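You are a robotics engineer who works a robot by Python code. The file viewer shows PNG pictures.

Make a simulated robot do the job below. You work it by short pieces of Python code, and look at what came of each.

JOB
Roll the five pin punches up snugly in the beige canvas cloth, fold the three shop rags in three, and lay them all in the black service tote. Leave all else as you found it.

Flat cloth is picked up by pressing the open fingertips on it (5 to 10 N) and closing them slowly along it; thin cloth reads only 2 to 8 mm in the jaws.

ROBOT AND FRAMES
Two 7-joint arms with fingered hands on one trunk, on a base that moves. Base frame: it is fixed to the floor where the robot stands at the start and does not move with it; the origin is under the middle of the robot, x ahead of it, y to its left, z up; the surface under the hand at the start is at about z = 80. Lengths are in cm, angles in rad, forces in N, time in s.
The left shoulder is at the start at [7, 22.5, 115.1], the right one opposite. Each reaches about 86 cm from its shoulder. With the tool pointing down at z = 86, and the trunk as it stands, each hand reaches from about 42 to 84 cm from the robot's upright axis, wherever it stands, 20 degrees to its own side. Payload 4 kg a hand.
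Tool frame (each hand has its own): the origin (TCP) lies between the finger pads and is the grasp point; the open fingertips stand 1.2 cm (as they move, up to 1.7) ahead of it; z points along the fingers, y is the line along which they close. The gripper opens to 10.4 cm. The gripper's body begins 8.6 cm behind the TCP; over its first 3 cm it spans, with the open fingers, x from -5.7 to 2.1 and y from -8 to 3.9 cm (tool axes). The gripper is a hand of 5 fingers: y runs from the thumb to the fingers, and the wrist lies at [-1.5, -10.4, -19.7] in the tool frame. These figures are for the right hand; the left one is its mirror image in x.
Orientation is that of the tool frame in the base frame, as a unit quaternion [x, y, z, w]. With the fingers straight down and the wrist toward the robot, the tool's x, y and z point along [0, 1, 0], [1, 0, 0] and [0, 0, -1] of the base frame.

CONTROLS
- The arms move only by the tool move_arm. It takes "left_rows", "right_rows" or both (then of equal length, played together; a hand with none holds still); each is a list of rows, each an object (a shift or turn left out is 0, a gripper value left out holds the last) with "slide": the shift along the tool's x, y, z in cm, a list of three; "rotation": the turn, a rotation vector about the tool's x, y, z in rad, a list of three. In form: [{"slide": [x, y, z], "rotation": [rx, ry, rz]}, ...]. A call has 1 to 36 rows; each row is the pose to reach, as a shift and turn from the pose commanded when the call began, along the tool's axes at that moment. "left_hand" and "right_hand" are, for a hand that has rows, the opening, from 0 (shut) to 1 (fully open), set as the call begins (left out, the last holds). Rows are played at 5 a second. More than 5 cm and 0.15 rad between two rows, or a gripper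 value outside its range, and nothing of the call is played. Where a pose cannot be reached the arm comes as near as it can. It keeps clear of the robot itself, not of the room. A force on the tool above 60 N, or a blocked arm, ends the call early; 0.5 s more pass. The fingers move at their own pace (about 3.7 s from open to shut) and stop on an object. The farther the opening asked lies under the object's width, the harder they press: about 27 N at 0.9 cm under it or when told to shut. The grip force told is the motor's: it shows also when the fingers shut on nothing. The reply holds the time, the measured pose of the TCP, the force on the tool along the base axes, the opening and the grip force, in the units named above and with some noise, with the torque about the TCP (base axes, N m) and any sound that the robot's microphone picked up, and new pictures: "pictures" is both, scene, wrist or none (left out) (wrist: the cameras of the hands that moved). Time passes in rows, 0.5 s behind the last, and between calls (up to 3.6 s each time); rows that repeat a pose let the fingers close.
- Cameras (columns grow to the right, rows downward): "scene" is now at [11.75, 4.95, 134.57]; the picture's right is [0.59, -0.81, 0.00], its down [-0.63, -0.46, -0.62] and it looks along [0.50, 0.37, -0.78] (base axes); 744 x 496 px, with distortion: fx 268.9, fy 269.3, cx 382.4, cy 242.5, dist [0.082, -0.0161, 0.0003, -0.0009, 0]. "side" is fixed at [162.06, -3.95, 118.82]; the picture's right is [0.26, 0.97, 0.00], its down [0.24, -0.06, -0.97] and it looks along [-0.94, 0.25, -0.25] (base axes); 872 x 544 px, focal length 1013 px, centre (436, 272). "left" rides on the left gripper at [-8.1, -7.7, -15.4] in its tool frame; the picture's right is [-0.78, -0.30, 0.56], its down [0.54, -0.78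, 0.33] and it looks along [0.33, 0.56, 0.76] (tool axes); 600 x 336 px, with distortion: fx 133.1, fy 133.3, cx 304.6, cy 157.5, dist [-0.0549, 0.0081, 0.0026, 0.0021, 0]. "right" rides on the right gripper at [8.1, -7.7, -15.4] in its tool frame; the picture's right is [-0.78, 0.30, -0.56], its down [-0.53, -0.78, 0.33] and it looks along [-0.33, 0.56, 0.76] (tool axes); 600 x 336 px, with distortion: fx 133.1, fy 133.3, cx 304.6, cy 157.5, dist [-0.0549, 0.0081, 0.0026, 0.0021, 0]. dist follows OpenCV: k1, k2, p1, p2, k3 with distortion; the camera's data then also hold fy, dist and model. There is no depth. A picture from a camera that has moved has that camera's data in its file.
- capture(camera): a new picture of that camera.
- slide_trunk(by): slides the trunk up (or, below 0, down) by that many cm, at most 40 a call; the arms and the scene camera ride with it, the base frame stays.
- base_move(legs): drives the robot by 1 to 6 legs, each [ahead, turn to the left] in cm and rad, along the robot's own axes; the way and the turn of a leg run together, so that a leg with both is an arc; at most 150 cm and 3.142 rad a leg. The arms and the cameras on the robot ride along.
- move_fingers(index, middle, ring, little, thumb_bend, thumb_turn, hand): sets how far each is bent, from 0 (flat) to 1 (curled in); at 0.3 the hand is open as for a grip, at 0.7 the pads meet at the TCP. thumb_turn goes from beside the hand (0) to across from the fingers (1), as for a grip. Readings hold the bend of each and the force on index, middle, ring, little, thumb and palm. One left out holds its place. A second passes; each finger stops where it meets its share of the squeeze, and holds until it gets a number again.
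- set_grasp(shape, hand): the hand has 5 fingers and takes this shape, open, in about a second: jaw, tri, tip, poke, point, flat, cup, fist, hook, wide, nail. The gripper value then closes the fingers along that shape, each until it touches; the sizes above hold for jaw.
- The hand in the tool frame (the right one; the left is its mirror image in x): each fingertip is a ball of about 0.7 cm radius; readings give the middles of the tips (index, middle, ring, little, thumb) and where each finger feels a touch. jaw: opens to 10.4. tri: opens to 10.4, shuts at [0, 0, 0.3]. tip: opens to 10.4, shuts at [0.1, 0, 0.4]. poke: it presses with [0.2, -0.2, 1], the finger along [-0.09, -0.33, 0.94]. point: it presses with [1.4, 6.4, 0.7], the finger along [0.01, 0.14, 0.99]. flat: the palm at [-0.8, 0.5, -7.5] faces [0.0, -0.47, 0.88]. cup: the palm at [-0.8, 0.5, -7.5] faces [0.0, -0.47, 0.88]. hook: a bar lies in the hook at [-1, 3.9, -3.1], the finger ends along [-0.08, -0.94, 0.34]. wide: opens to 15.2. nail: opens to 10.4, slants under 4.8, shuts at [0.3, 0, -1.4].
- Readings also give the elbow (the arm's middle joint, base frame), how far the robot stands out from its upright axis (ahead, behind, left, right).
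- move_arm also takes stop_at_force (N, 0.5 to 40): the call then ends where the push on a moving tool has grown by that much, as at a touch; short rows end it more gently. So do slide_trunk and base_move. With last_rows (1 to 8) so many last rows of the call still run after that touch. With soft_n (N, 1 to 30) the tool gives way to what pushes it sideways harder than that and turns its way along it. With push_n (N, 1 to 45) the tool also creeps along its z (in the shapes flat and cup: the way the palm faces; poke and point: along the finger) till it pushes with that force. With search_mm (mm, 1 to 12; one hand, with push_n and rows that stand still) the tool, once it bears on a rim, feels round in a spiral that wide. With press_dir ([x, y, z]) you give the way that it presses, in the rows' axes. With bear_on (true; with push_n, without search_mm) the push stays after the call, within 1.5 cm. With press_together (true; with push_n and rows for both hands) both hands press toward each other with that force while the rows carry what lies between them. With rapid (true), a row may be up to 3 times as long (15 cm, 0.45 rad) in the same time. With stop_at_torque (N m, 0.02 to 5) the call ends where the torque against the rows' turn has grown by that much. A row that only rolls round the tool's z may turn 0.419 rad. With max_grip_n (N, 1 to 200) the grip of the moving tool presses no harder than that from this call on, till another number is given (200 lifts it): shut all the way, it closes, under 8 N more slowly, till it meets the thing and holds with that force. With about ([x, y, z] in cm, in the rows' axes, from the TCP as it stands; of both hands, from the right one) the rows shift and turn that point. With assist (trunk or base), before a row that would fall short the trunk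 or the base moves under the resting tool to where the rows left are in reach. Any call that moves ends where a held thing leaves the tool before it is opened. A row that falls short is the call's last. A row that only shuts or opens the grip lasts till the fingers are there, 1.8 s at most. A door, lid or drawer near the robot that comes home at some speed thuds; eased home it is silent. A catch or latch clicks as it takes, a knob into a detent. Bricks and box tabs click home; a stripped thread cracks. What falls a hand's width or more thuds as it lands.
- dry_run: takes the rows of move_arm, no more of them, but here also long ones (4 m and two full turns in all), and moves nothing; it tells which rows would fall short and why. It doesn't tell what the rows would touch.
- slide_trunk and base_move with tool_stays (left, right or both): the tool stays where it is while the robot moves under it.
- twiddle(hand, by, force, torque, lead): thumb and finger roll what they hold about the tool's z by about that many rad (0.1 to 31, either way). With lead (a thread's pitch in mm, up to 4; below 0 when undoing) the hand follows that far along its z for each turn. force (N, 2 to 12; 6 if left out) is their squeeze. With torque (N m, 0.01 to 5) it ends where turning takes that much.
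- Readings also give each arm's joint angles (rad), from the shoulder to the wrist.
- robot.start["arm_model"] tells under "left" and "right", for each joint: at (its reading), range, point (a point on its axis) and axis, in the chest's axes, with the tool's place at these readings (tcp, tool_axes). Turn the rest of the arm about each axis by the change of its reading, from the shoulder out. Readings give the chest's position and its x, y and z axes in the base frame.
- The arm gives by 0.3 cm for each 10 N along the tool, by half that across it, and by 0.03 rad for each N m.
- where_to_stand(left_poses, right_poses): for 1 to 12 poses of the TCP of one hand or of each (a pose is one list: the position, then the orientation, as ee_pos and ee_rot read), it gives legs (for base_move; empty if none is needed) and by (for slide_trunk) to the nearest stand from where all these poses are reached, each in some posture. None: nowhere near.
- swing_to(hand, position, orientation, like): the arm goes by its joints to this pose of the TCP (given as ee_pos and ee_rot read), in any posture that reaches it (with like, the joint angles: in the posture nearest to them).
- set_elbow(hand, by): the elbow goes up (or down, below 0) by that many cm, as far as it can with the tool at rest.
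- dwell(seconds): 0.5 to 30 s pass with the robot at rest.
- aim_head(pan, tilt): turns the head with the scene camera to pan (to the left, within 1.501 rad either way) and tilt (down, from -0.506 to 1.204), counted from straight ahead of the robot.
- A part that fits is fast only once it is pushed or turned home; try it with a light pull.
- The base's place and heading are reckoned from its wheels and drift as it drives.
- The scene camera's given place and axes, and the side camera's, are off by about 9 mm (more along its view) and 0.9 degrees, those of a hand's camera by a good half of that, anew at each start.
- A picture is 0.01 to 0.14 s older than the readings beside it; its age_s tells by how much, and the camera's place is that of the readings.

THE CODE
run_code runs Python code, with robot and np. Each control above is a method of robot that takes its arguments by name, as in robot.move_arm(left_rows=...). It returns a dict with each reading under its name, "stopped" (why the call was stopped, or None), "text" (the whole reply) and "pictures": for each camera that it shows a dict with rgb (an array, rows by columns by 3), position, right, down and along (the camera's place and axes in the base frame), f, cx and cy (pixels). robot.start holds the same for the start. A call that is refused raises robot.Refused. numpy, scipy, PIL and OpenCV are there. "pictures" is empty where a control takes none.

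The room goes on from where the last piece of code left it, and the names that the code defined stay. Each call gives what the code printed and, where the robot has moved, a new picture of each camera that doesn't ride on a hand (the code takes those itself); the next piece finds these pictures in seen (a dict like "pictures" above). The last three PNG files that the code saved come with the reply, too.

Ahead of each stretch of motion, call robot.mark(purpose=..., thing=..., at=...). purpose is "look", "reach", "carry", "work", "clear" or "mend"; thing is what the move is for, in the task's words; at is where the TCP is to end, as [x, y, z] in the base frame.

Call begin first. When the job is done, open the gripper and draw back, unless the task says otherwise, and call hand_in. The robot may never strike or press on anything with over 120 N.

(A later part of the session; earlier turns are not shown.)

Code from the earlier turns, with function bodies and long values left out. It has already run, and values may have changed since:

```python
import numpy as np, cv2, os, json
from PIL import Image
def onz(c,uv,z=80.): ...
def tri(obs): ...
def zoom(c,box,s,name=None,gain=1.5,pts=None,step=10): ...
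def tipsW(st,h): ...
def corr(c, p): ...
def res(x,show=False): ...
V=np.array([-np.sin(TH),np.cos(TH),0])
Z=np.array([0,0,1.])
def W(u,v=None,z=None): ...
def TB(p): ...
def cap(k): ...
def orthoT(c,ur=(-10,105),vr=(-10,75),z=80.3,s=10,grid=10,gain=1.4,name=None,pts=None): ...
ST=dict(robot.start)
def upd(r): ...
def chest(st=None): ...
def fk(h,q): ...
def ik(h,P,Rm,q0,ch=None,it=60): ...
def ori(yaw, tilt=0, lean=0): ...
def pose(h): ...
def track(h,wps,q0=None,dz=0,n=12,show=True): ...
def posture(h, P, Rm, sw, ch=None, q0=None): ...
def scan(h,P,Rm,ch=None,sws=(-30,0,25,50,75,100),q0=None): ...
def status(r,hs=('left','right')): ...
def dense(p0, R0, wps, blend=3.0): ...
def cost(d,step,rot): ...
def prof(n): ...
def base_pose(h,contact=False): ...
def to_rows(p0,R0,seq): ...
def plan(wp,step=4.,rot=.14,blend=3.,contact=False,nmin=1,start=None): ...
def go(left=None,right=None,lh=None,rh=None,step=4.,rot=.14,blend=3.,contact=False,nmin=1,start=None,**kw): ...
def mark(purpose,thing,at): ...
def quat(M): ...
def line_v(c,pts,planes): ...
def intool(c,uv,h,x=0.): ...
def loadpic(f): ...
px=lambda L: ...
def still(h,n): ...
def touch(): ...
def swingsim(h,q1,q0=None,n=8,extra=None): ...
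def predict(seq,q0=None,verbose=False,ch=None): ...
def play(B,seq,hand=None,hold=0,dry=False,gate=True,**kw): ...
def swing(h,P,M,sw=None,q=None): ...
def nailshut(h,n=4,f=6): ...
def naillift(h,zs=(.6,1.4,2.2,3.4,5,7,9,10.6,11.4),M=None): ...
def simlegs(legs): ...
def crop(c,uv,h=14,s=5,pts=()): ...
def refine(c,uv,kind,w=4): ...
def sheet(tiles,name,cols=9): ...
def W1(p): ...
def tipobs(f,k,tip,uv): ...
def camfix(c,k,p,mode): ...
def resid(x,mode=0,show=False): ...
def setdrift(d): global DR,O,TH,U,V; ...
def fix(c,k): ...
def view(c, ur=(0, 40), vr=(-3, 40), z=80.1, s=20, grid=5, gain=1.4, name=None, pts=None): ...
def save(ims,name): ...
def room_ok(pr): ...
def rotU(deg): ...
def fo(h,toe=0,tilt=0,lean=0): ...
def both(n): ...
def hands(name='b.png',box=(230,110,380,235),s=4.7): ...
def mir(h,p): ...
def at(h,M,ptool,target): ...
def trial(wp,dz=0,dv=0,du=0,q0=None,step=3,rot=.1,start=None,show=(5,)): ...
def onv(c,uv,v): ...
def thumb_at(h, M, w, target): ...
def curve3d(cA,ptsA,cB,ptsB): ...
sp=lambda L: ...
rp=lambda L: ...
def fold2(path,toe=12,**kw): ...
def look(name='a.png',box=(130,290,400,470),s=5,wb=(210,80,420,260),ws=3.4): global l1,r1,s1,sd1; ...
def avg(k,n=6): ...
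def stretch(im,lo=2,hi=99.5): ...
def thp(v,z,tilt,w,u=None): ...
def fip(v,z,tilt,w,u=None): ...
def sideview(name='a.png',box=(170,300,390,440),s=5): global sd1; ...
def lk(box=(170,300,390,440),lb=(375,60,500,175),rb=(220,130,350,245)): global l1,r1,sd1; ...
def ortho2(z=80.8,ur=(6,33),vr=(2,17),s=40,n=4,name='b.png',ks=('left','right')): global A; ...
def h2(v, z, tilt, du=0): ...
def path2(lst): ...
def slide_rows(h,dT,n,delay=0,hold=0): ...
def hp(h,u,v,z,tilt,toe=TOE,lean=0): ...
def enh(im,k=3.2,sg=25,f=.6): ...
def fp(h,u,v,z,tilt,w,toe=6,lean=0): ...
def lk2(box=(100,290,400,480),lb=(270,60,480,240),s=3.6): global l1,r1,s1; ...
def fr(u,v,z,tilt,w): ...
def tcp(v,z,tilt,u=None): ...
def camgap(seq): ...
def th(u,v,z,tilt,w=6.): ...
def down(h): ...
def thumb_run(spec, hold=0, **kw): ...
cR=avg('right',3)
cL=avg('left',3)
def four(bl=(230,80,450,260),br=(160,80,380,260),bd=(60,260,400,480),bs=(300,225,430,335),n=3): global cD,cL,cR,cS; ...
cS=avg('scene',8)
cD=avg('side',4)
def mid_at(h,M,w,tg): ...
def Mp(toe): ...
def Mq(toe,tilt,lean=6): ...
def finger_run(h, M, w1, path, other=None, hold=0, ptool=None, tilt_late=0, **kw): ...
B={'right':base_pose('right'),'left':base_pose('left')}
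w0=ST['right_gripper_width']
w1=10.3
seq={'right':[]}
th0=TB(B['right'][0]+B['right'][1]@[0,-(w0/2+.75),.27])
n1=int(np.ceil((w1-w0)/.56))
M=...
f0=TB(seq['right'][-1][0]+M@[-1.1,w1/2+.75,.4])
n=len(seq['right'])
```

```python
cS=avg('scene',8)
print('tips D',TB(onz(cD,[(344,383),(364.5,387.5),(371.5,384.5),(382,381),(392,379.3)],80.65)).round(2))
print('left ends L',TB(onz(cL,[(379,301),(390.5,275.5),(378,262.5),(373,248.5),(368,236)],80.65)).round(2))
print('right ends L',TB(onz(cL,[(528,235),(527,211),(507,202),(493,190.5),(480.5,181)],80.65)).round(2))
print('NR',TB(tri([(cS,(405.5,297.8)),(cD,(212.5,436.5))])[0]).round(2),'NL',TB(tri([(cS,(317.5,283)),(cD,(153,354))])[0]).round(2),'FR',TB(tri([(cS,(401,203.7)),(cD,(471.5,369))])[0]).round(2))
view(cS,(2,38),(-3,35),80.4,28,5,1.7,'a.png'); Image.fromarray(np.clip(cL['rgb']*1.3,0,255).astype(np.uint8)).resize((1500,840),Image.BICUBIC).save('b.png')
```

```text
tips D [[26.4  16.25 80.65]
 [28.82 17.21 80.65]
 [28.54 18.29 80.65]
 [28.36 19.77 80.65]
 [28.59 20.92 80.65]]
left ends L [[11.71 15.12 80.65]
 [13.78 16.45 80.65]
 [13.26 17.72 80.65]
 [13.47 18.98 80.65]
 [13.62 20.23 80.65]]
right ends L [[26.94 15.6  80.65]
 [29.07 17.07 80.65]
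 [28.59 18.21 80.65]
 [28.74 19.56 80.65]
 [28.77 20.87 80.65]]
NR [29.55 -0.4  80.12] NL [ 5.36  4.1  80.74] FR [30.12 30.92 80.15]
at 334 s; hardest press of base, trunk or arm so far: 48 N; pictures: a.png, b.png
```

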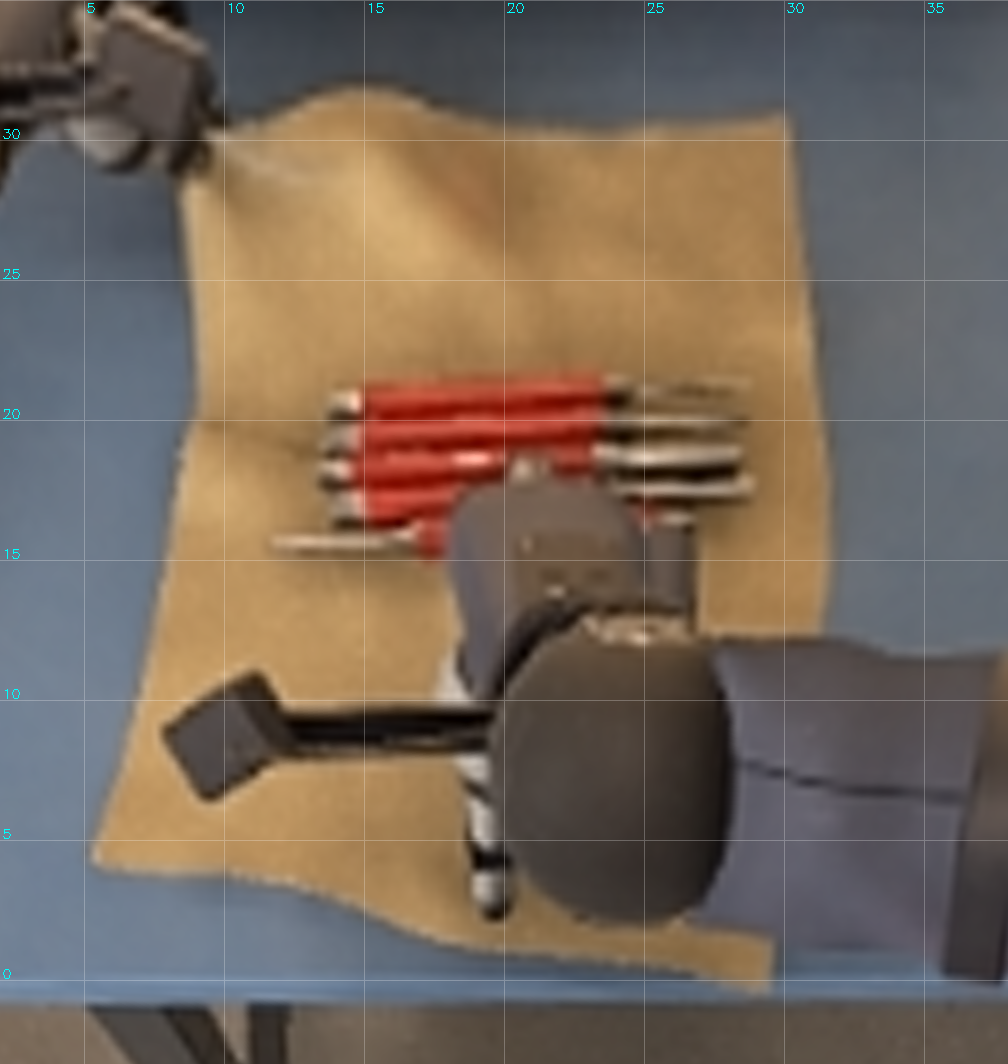

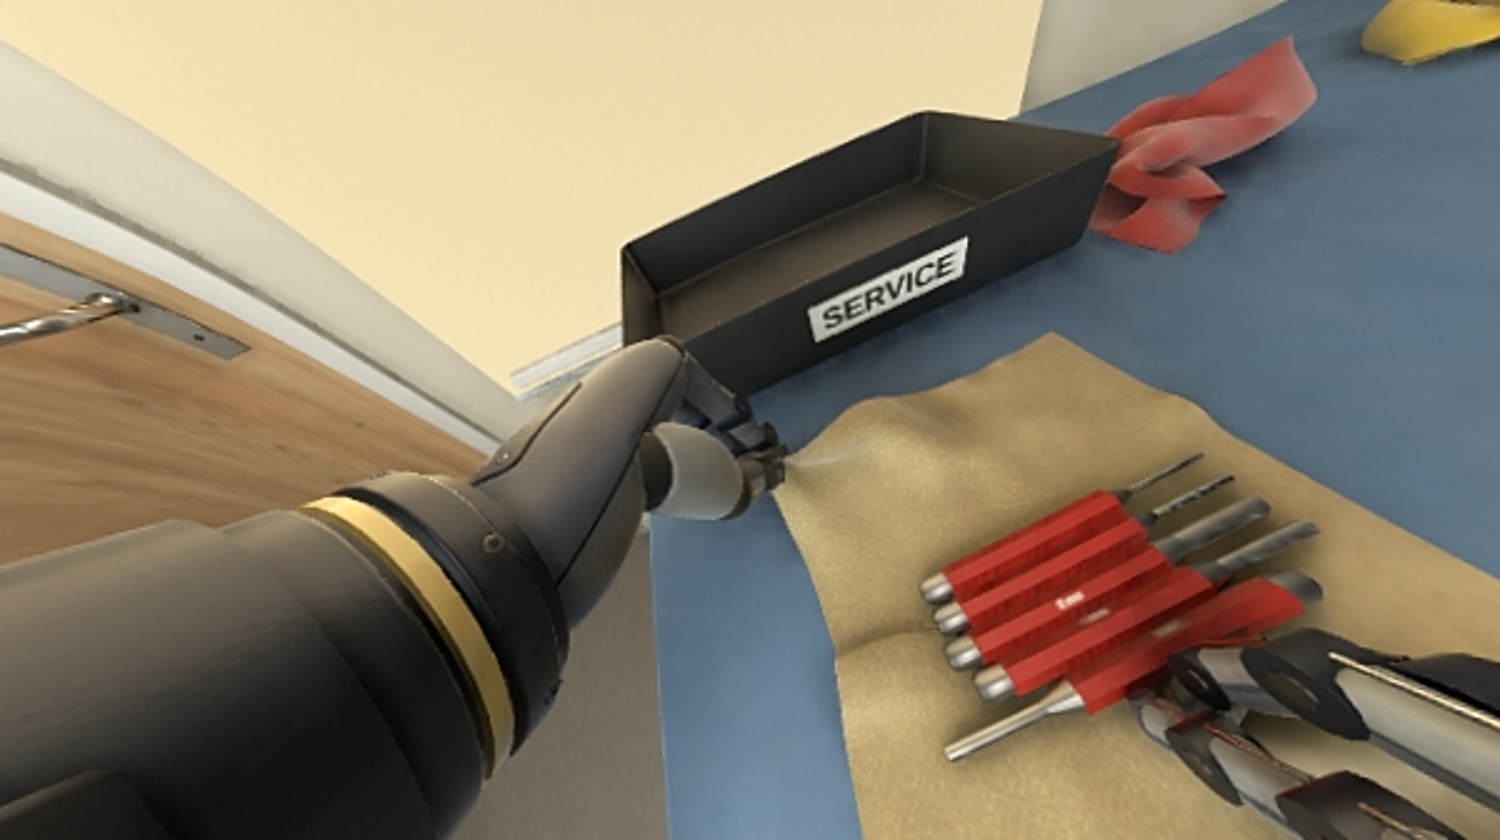

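```python
mark('reach','beige canvas cloth',W([15,5,81.8]))
finger_run('right',Mq(-3,7),5.0,[(.4,20.3,13.3,82.0),(1.2,17,9.5,82.3),(1.8,16,8.8,81.0)])
r=robot.move_arm(**still('right',5),push_n=8,press_dir=down('right'),bear_on=True); status(r,('right',))
print(TB(tipsW(ST,'right')).round(2))
B={'right':base_pose('right',True),'left':base_pose('left')}; w=ST['right_gripper_width']
f0=TB(B['right'][0]+B['right'][1]@[-1.1,w/2+.75,.4]); print(f0); n=12; seq={'right':[],'left':[]}
for i in range(1,n+1):
    f=i/n; seq['right'].append(mid_at('right',Mq(-3+8*f,7),w,[f0[0]+.9*f,f0[1]-5.6*f,f0[2]]))
    seq['left'].append((B['left'][0]-V*3.0*np.clip((f-.35)/.65,0,1),B['left'][1]))
mark('work','beige canvas cloth',seq['right'][-1][0])
play(B,seq)
print(TB(tipsW(ST,'right')).round(2))
four(bl=(300,130,560,336),br=(200,80,420,280),bd=(80,280,520,480),bs=(300,180,450,325))
```

```text
right T [14.89  5.71 81.83] w 4.93 gf 0.1 F [0.3, 0.0, 0.9] ff [0.0, 0.1, 0.0, 0.0, 0.0, 0.0] el [ 48.  -8. 107.] q [ 0.61  0.22 -1.54  1.63  0.1  -1.34  1.59]
  | right joints allow a turn about the tool's z of: [1.047, -1.571] / hardest press of base, trunk or arm so far: 48 N / stops so far: 1
right T [14.89  5.86 81.57] w 4.93 gf 0.1 F [0.6, -0.7, 7.4] ff [0.0, 0.1, 0.1, 0.0, 0.0, 0.1] el [ 48.  -8. 107.] q [ 0.61  0.21 -1.54  1.62  0.09 -1.33  1.6 ]
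  | right joints allow a turn about the tool's z of: [1.047, -1.571] / hardest press of base, trunk or arm so far: 48 N / stops so far: 1
[[14.36  9.01 81.01]
 [16.08  8.88 80.79]
 [17.7   8.96 80.9 ]
 [19.35  9.17 81.96]
 [14.76  2.56 81.6 ]]
[16.053  8.958 80.48 ]
right T [16.11  0.34 81.69] w 5.05 gf 0.0 F [-2.3, 1.8, 6.1] ff [0.0, 0.2, 0.0, 0.0, 0.0, 0.0] el [ 51. -10. 107.] q [ 0.57  0.31 -1.62  1.78  0.04 -1.32  1.57]
left T [ 9.01 25.31 82.97] w 0.0 gf 21.9 F [0.2, -1.0, 1.4] ff [0.1, 0.0, 0.0, 0.0, 0.0, 0.0] el [-11. -16. 103.] q [ 0.23  0.28 -0.44  1.4   0.32 -0.65  0.5 ]
  | left joints allow a turn about the tool's z of: [0.349, -0.873] / right joints allow a turn about the tool's z of: [1.222, -1.571] / hardest press of base, trunk or arm so far: 48 N / stops so far: 1
[[15.15  3.39 81.13]
 [16.89  3.72 80.79]
 [18.47  3.79 81.  ]
 [20.08  4.22 82.05]
 [16.42 -2.95 81.73]]
at 340 s; hardest press of base, trunk or arm so far: 48 N; pictures: scene, side, a.png, b.png, c.png
```

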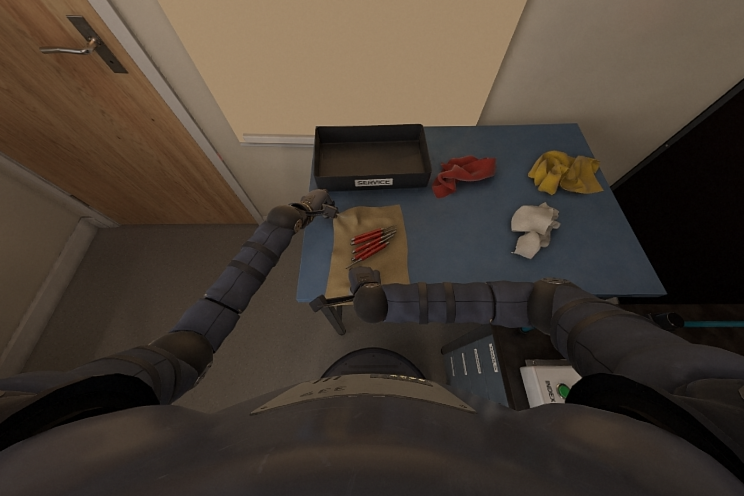

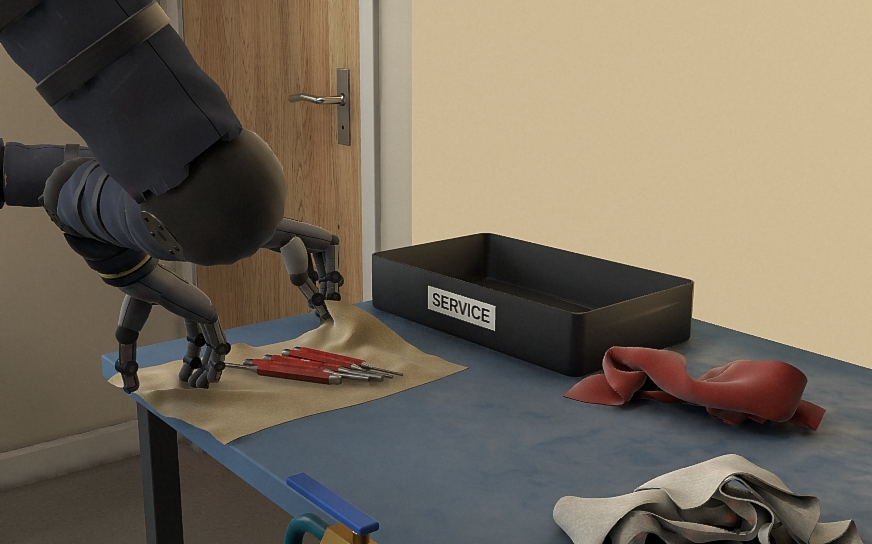

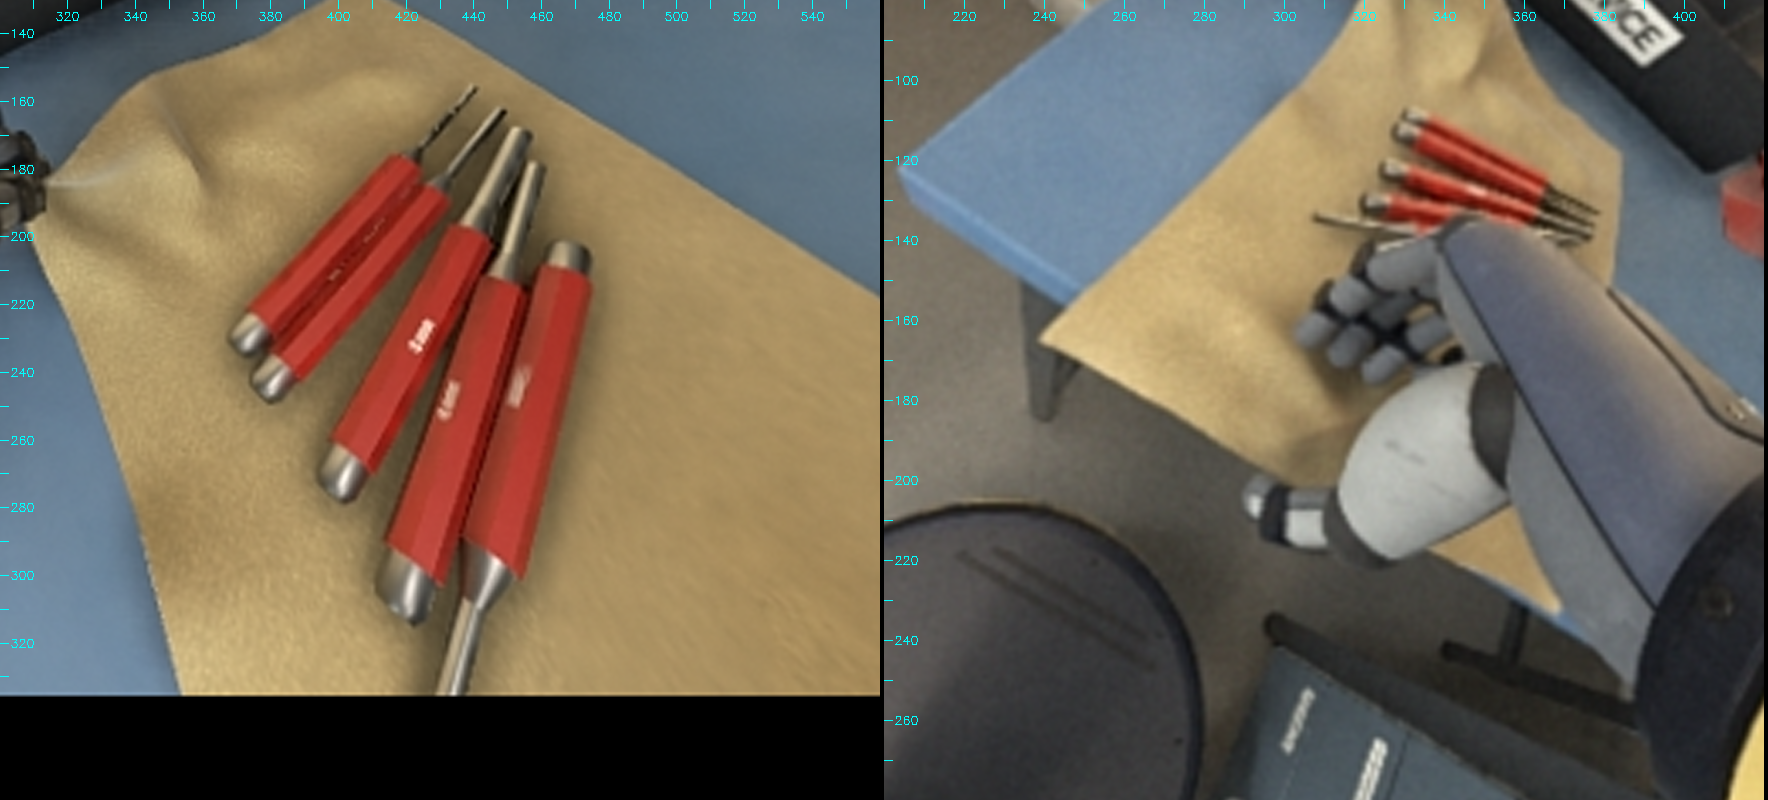

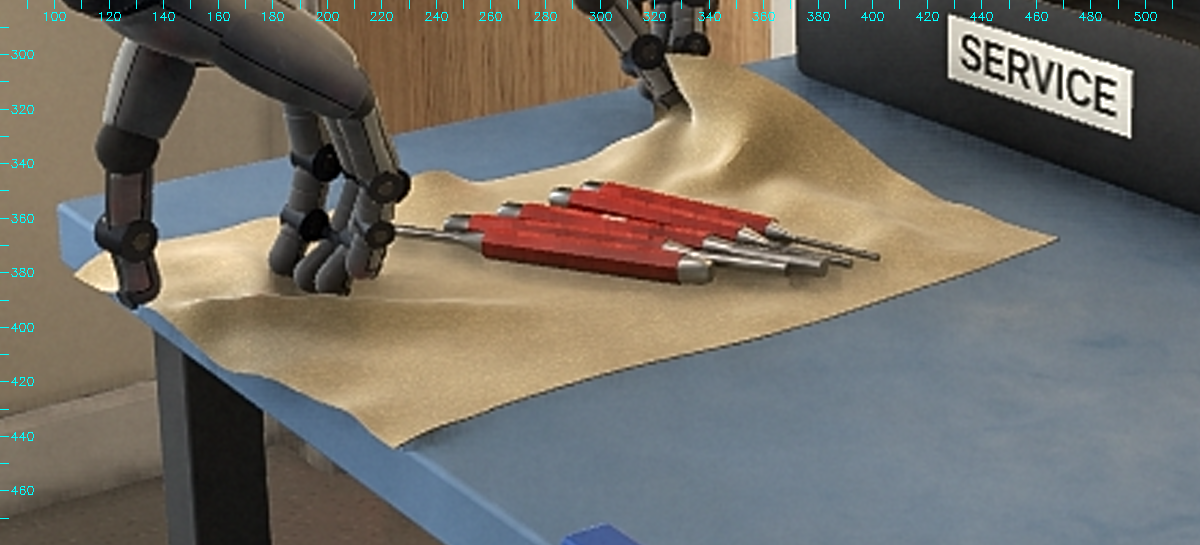

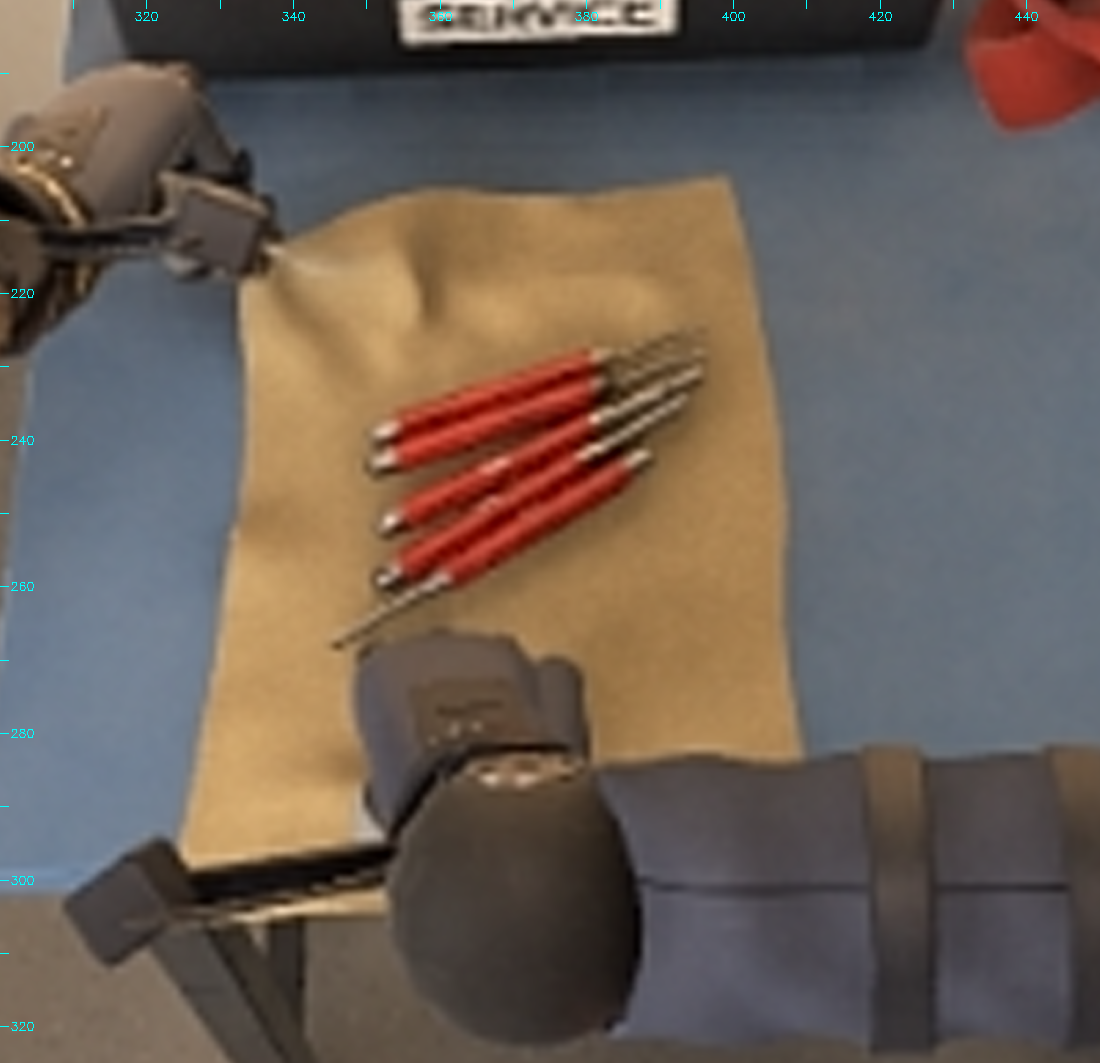

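```python
cS=avg('scene',8)
Lend=TB(onz(cL,[(421,313),(400,277),(378,248),(371,234)],80.65)); Rend=TB(onz(cL,[(468.5,202.5),(458.5,177.5),(454.5,168),(449,161.5),(440.5,155.5)],80.65))
print(Lend.round(2),Rend.round(2)); print('#5 tip',TB(onz(cS,[(345,268.3)],80.65)).round(2),'#5 handle L',TB(onz(cL,[(446,295)],80.9)).round(2))
print('NR',TB(onz(cD,[(225.5,444)],80.05))[0].round(2),'NL',TB(tri([(cR,(238.5,165.5)),(cD,(107,381))])[0]).round(2),'FR',TB(tri([(cS,(399,204)),(cD,(468.5,367.5))])[0]).round(2))
print('near edge',TB(onz(cR,[(260,177.5),(290,193),(345,220.5),(369,233.5)],80.1)).round(2))
view(cS,(2,38),(-4,34),80.4,28,5,1.7,'a.png');
```

```text
[[14.55 10.63 80.65]
 [14.5  13.13 80.65]
 [13.95 15.89 80.65]
 [14.01 17.34 80.65]] [[25.49 16.47 80.65]
 [27.21 19.19 80.65]
 [27.95 20.4  80.65]
 [28.24 21.43 80.65]
 [28.17 22.65 80.65]]
#5 tip [[12.76  8.38 80.65]] #5 handle L [[17.17 11.12 80.9 ]]
NR [31.72 -0.24 80.05] NL [ 7.49 -2.25 79.51] FR [29.51 30.89 80.09]
near edge [[10.81 -2.15 80.1 ]
 [15.61 -1.73 80.1 ]
 [26.22 -0.75 80.1 ]
 [32.06 -0.42 80.1 ]]
at 340 s; hardest press of base, trunk or arm so far: 48 N; pictures: a.png
```

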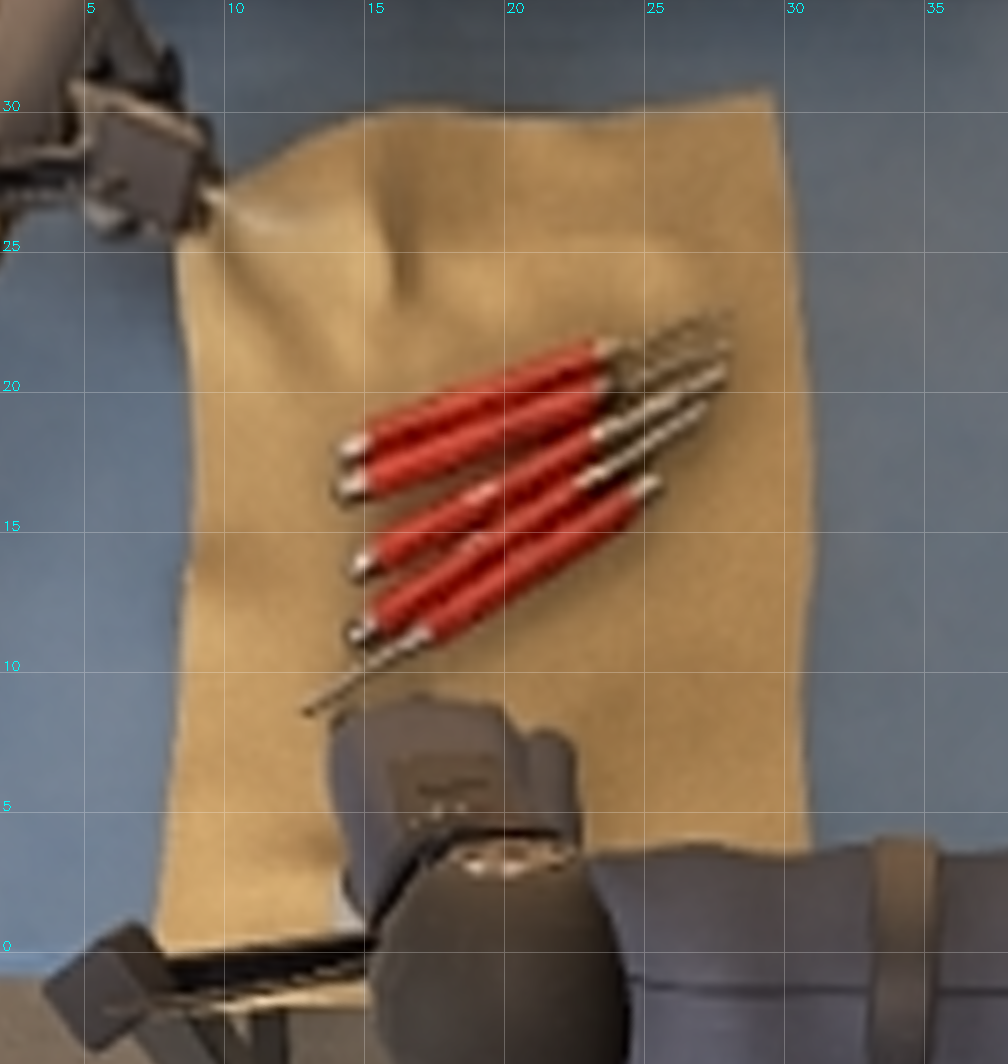

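```python
w=10.4; M=Mq(-2,-1.0)
e=thumb_at('right',M,w,[18.1,10.0,81.05])
print([TB(e[0]+M@np.array(p)).round(2) for p in([.6,5.9,.3],[-1.1,5.9,.4],[-2.8,6,0],[-4.3,5.7,-1.9],[0,-6,.2])])
wr=[(pose('right')[0]+Z*2.2,pose('right')[1]),thumb_at('right',M,w,[18.0,9.6,83.6]),thumb_at('right',M,w,[18.1,10.0,82.2])]
wl=[hp('left',9.0,25.5,83,2,0,28)]
B,seq,n=plan({'left':wl,'right':wr},nmin=11,blend=1.5,contact=True); print(n,camgap(seq).round(1))
play(B,seq,dry=True)
```

```text
[array([17.94, 21.86, 81.29]), array([19.61, 21.8 , 81.01]), array([21.35, 21.84, 81.23]), array([23.03, 21.45, 82.96]), array([18.11,  9.95, 81.12])]
11 [21.5 20.9 19.5 18.1 16.7 15.3 13.9 12.6 11.3 10.7 10.8]
 pred left n 11 err 0.0 margin 0.68 q [ 0.33  0.32 -0.46  1.3   0.64 -0.74  0.43] elbow end [-12. -13. 105.] min [-12. -16. 103.] max [-11. -13. 105.]
 pred right n 11 err 0.0 margin 0.63 q [ 0.71  0.26 -1.49  1.48  0.08 -1.15  1.54] elbow end [ 50.  -6. 110.] min [ 50. -10. 107.] max [ 51.  -6. 110.]
 dry: None | every row is in reach
at 340 s; hardest press of base, trunk or arm so far: 48 N; pictures: scene, side
```

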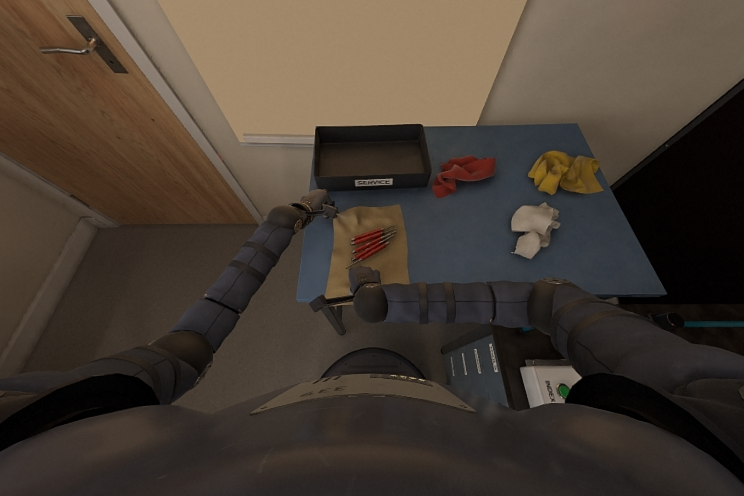

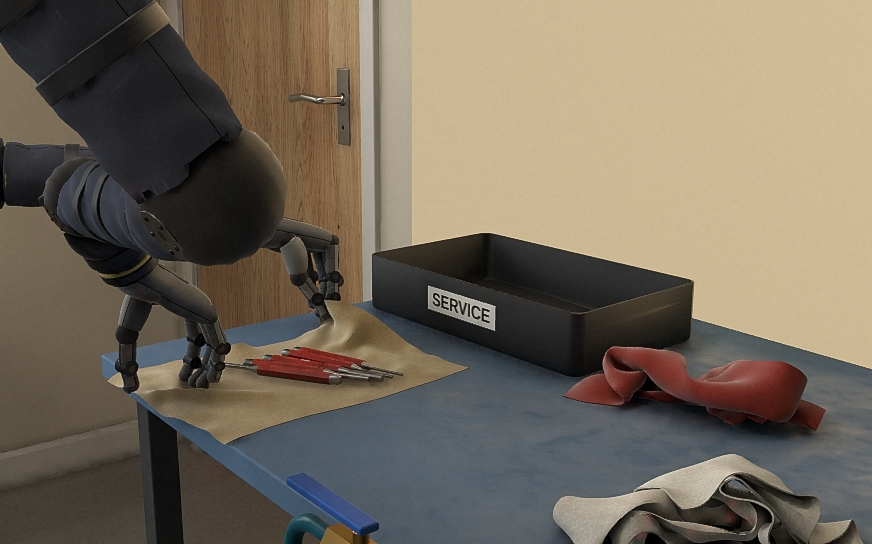

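```python
wr[-1]=thumb_at('right',M,w,[18.1,9.95,81.0])
mark('reach','pin punches',wr[-1][0])
go(left=wl,right=wr,nmin=12,blend=1.5,contact=True,rh=1.0,max_grip_n=22)
print(TB(tipsW(ST,'right')).round(2))
four(bl=(300,130,560,336),br=(230,100,390,260),bd=(80,280,520,480),bs=(300,180,450,325))
```

```text
left T [ 9.06 25.44 83.08] w 0.0 gf 22.1 F [-1.6, -0.1, 1.1] ff [0.0, 0.0, 0.0, 0.0, 0.0, 0.1] el [-12. -13. 105.] q [ 0.33  0.32 -0.46  1.3   0.63 -0.75  0.44]
right T [18.34 15.66 81.19] w 9.8 gf 0.1 F [1.5, -1.6, 4.9] ff [0.0, 0.1, 0.1, 0.1, 0.1, 0.0] el [ 49.  -6. 109.] q [ 0.7   0.24 -1.5   1.44  0.07 -1.12  1.54]
  | left joints allow a turn about the tool's z of: [1.222, -2.094] / right joints allow a turn about the tool's z of: [1.222, -2.443] / hardest press of base, trunk or arm so far: 48 N / stops so far: 1
[[17.91 21.33 81.  ]
 [19.54 21.7  80.8 ]
 [21.17 21.57 81.  ]
 [22.99 21.21 82.79]
 [18.12  9.8  80.94]]
at 343 s; hardest press of base, trunk or arm so far: 48 N; pictures: scene, side, a.png, b.png, c.png
```

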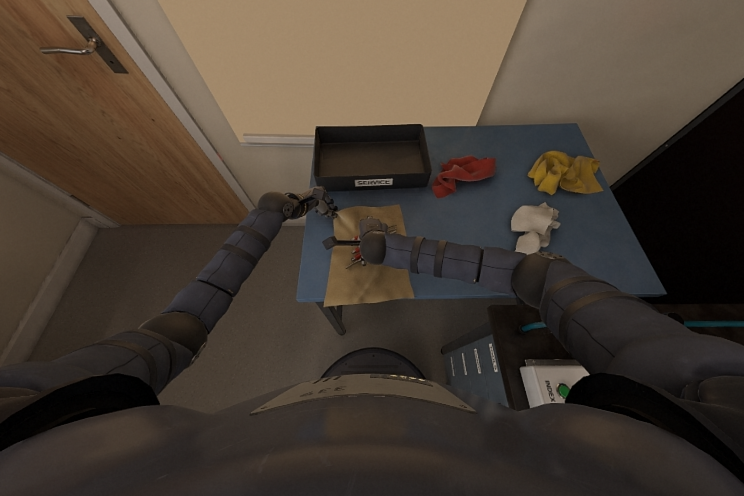

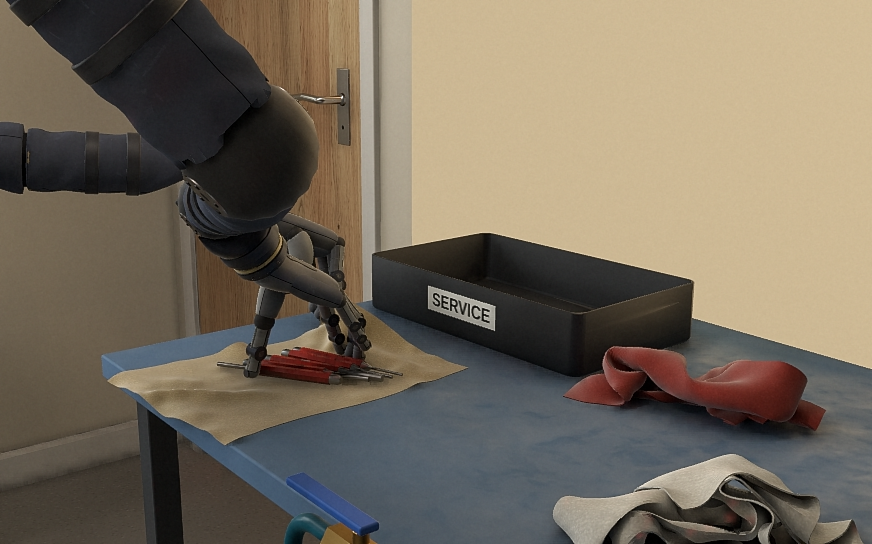

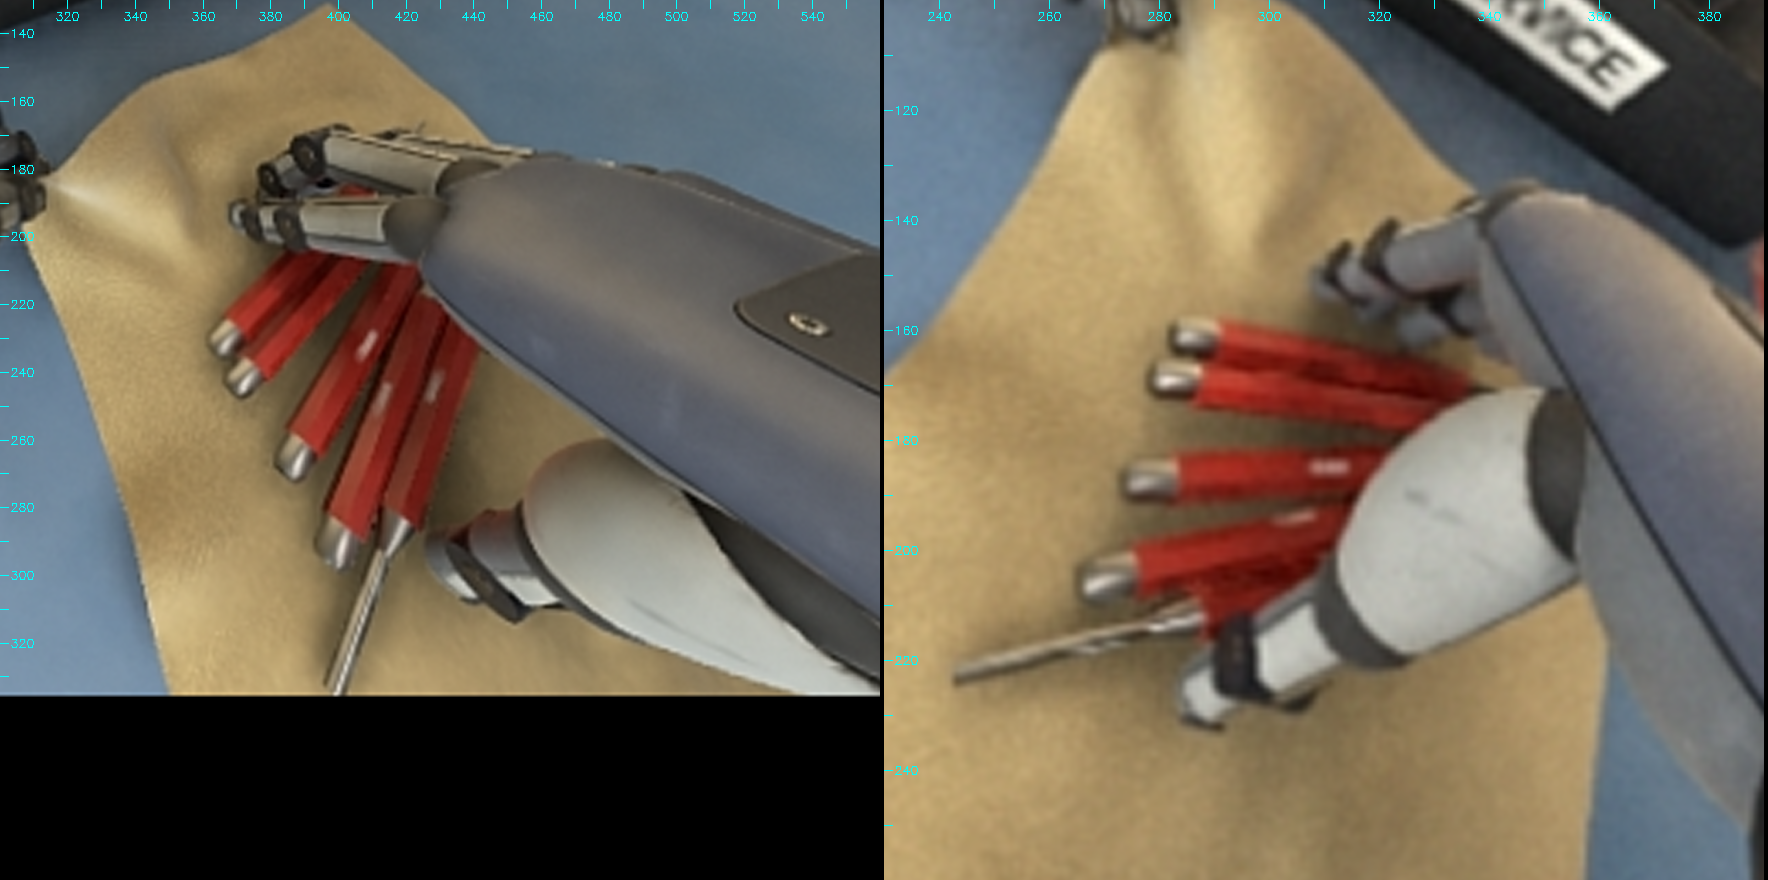

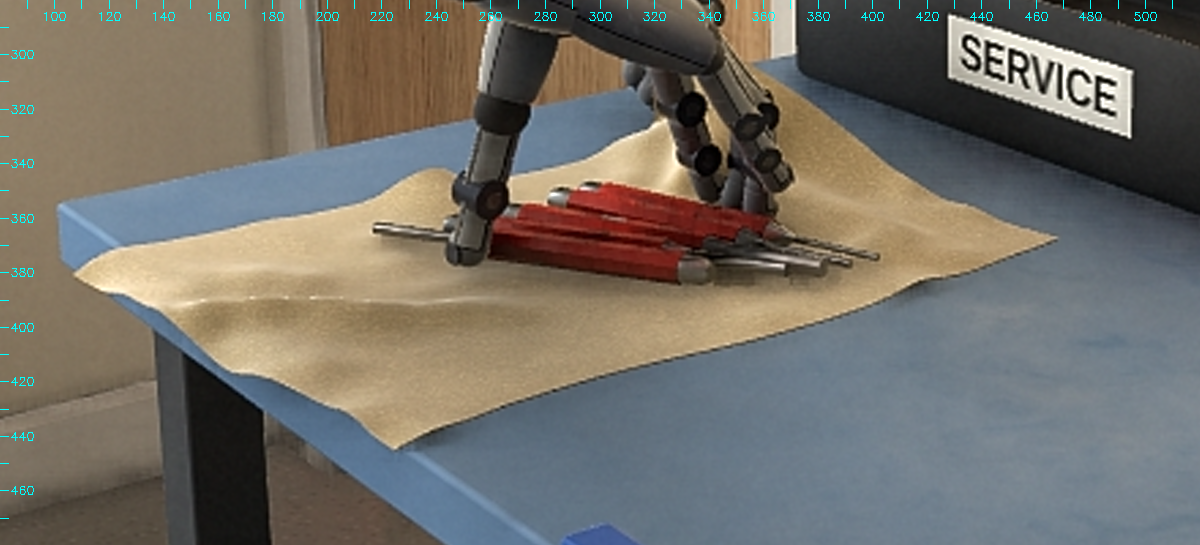

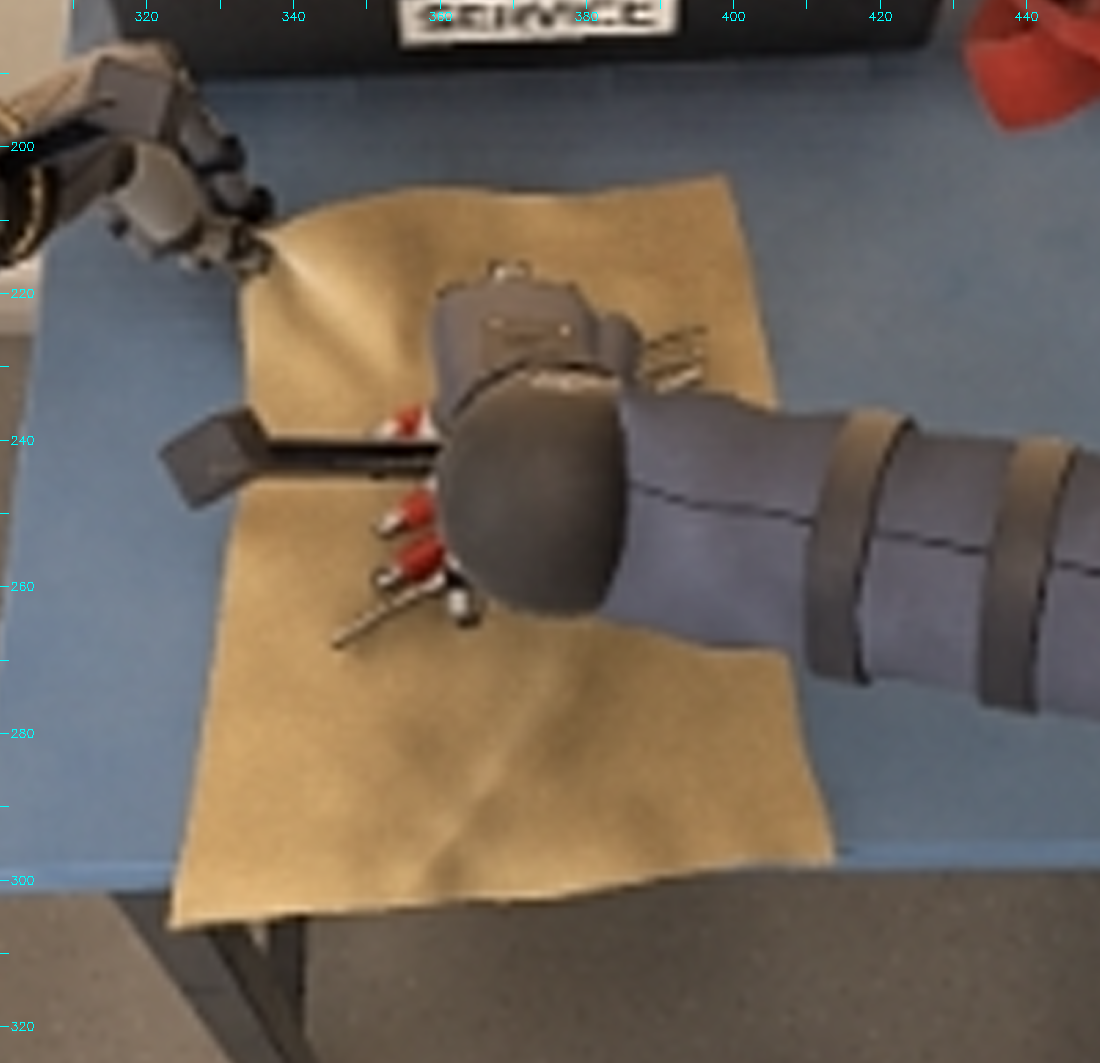

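```python
wr=[(W([18.35,15.7,81.45]),Mq(-2,-1.6)),(W([18.9,16.3,81.45]),Mq(0,-1.8)),(W([19.5,16.9,81.45]),Mq(3,-2))]
mark('work','pin punches',wr[-1][0])
B,seq,n=plan({'right':wr[1:]},nmin=9,blend=.3,start={'right':wr[0]}); seq['right']=[wr[0]]+seq['right']
play({'right':base_pose('right',True)},seq,{'right':4.6/10.4},hold=3,max_grip_n=3.5)
print(TB(tipsW(ST,'right')).round(2))
four(bl=(300,130,560,336),br=(230,100,390,260),bd=(80,280,520,480),bs=(300,180,450,325))
```

```text
right T [19.54 16.81 81.4 ] w 5.77 gf 3.4 F [-1.9, -2.6, -0.2] ff [0.5, 1.6, 0.0, 0.0, 2.7, 0.1] el [ 51.  -6. 110.] q [ 0.72  0.3  -1.51  1.45  0.1  -1.03  1.48]
  | right joints allow a turn about the tool's z of: [1.396, -2.443] / hardest press of base, trunk or arm so far: 48 N / stops so far: 1
[[18.72 20.46 81.13]
 [20.38 20.68 80.97]
 [21.92 22.03 81.21]
 [23.62 20.37 82.27]
 [19.68 13.32 81.07]]
at 352 s; hardest press of base, trunk or arm so far: 48 N; pictures: scene, side, a.png, b.png, c.png
```

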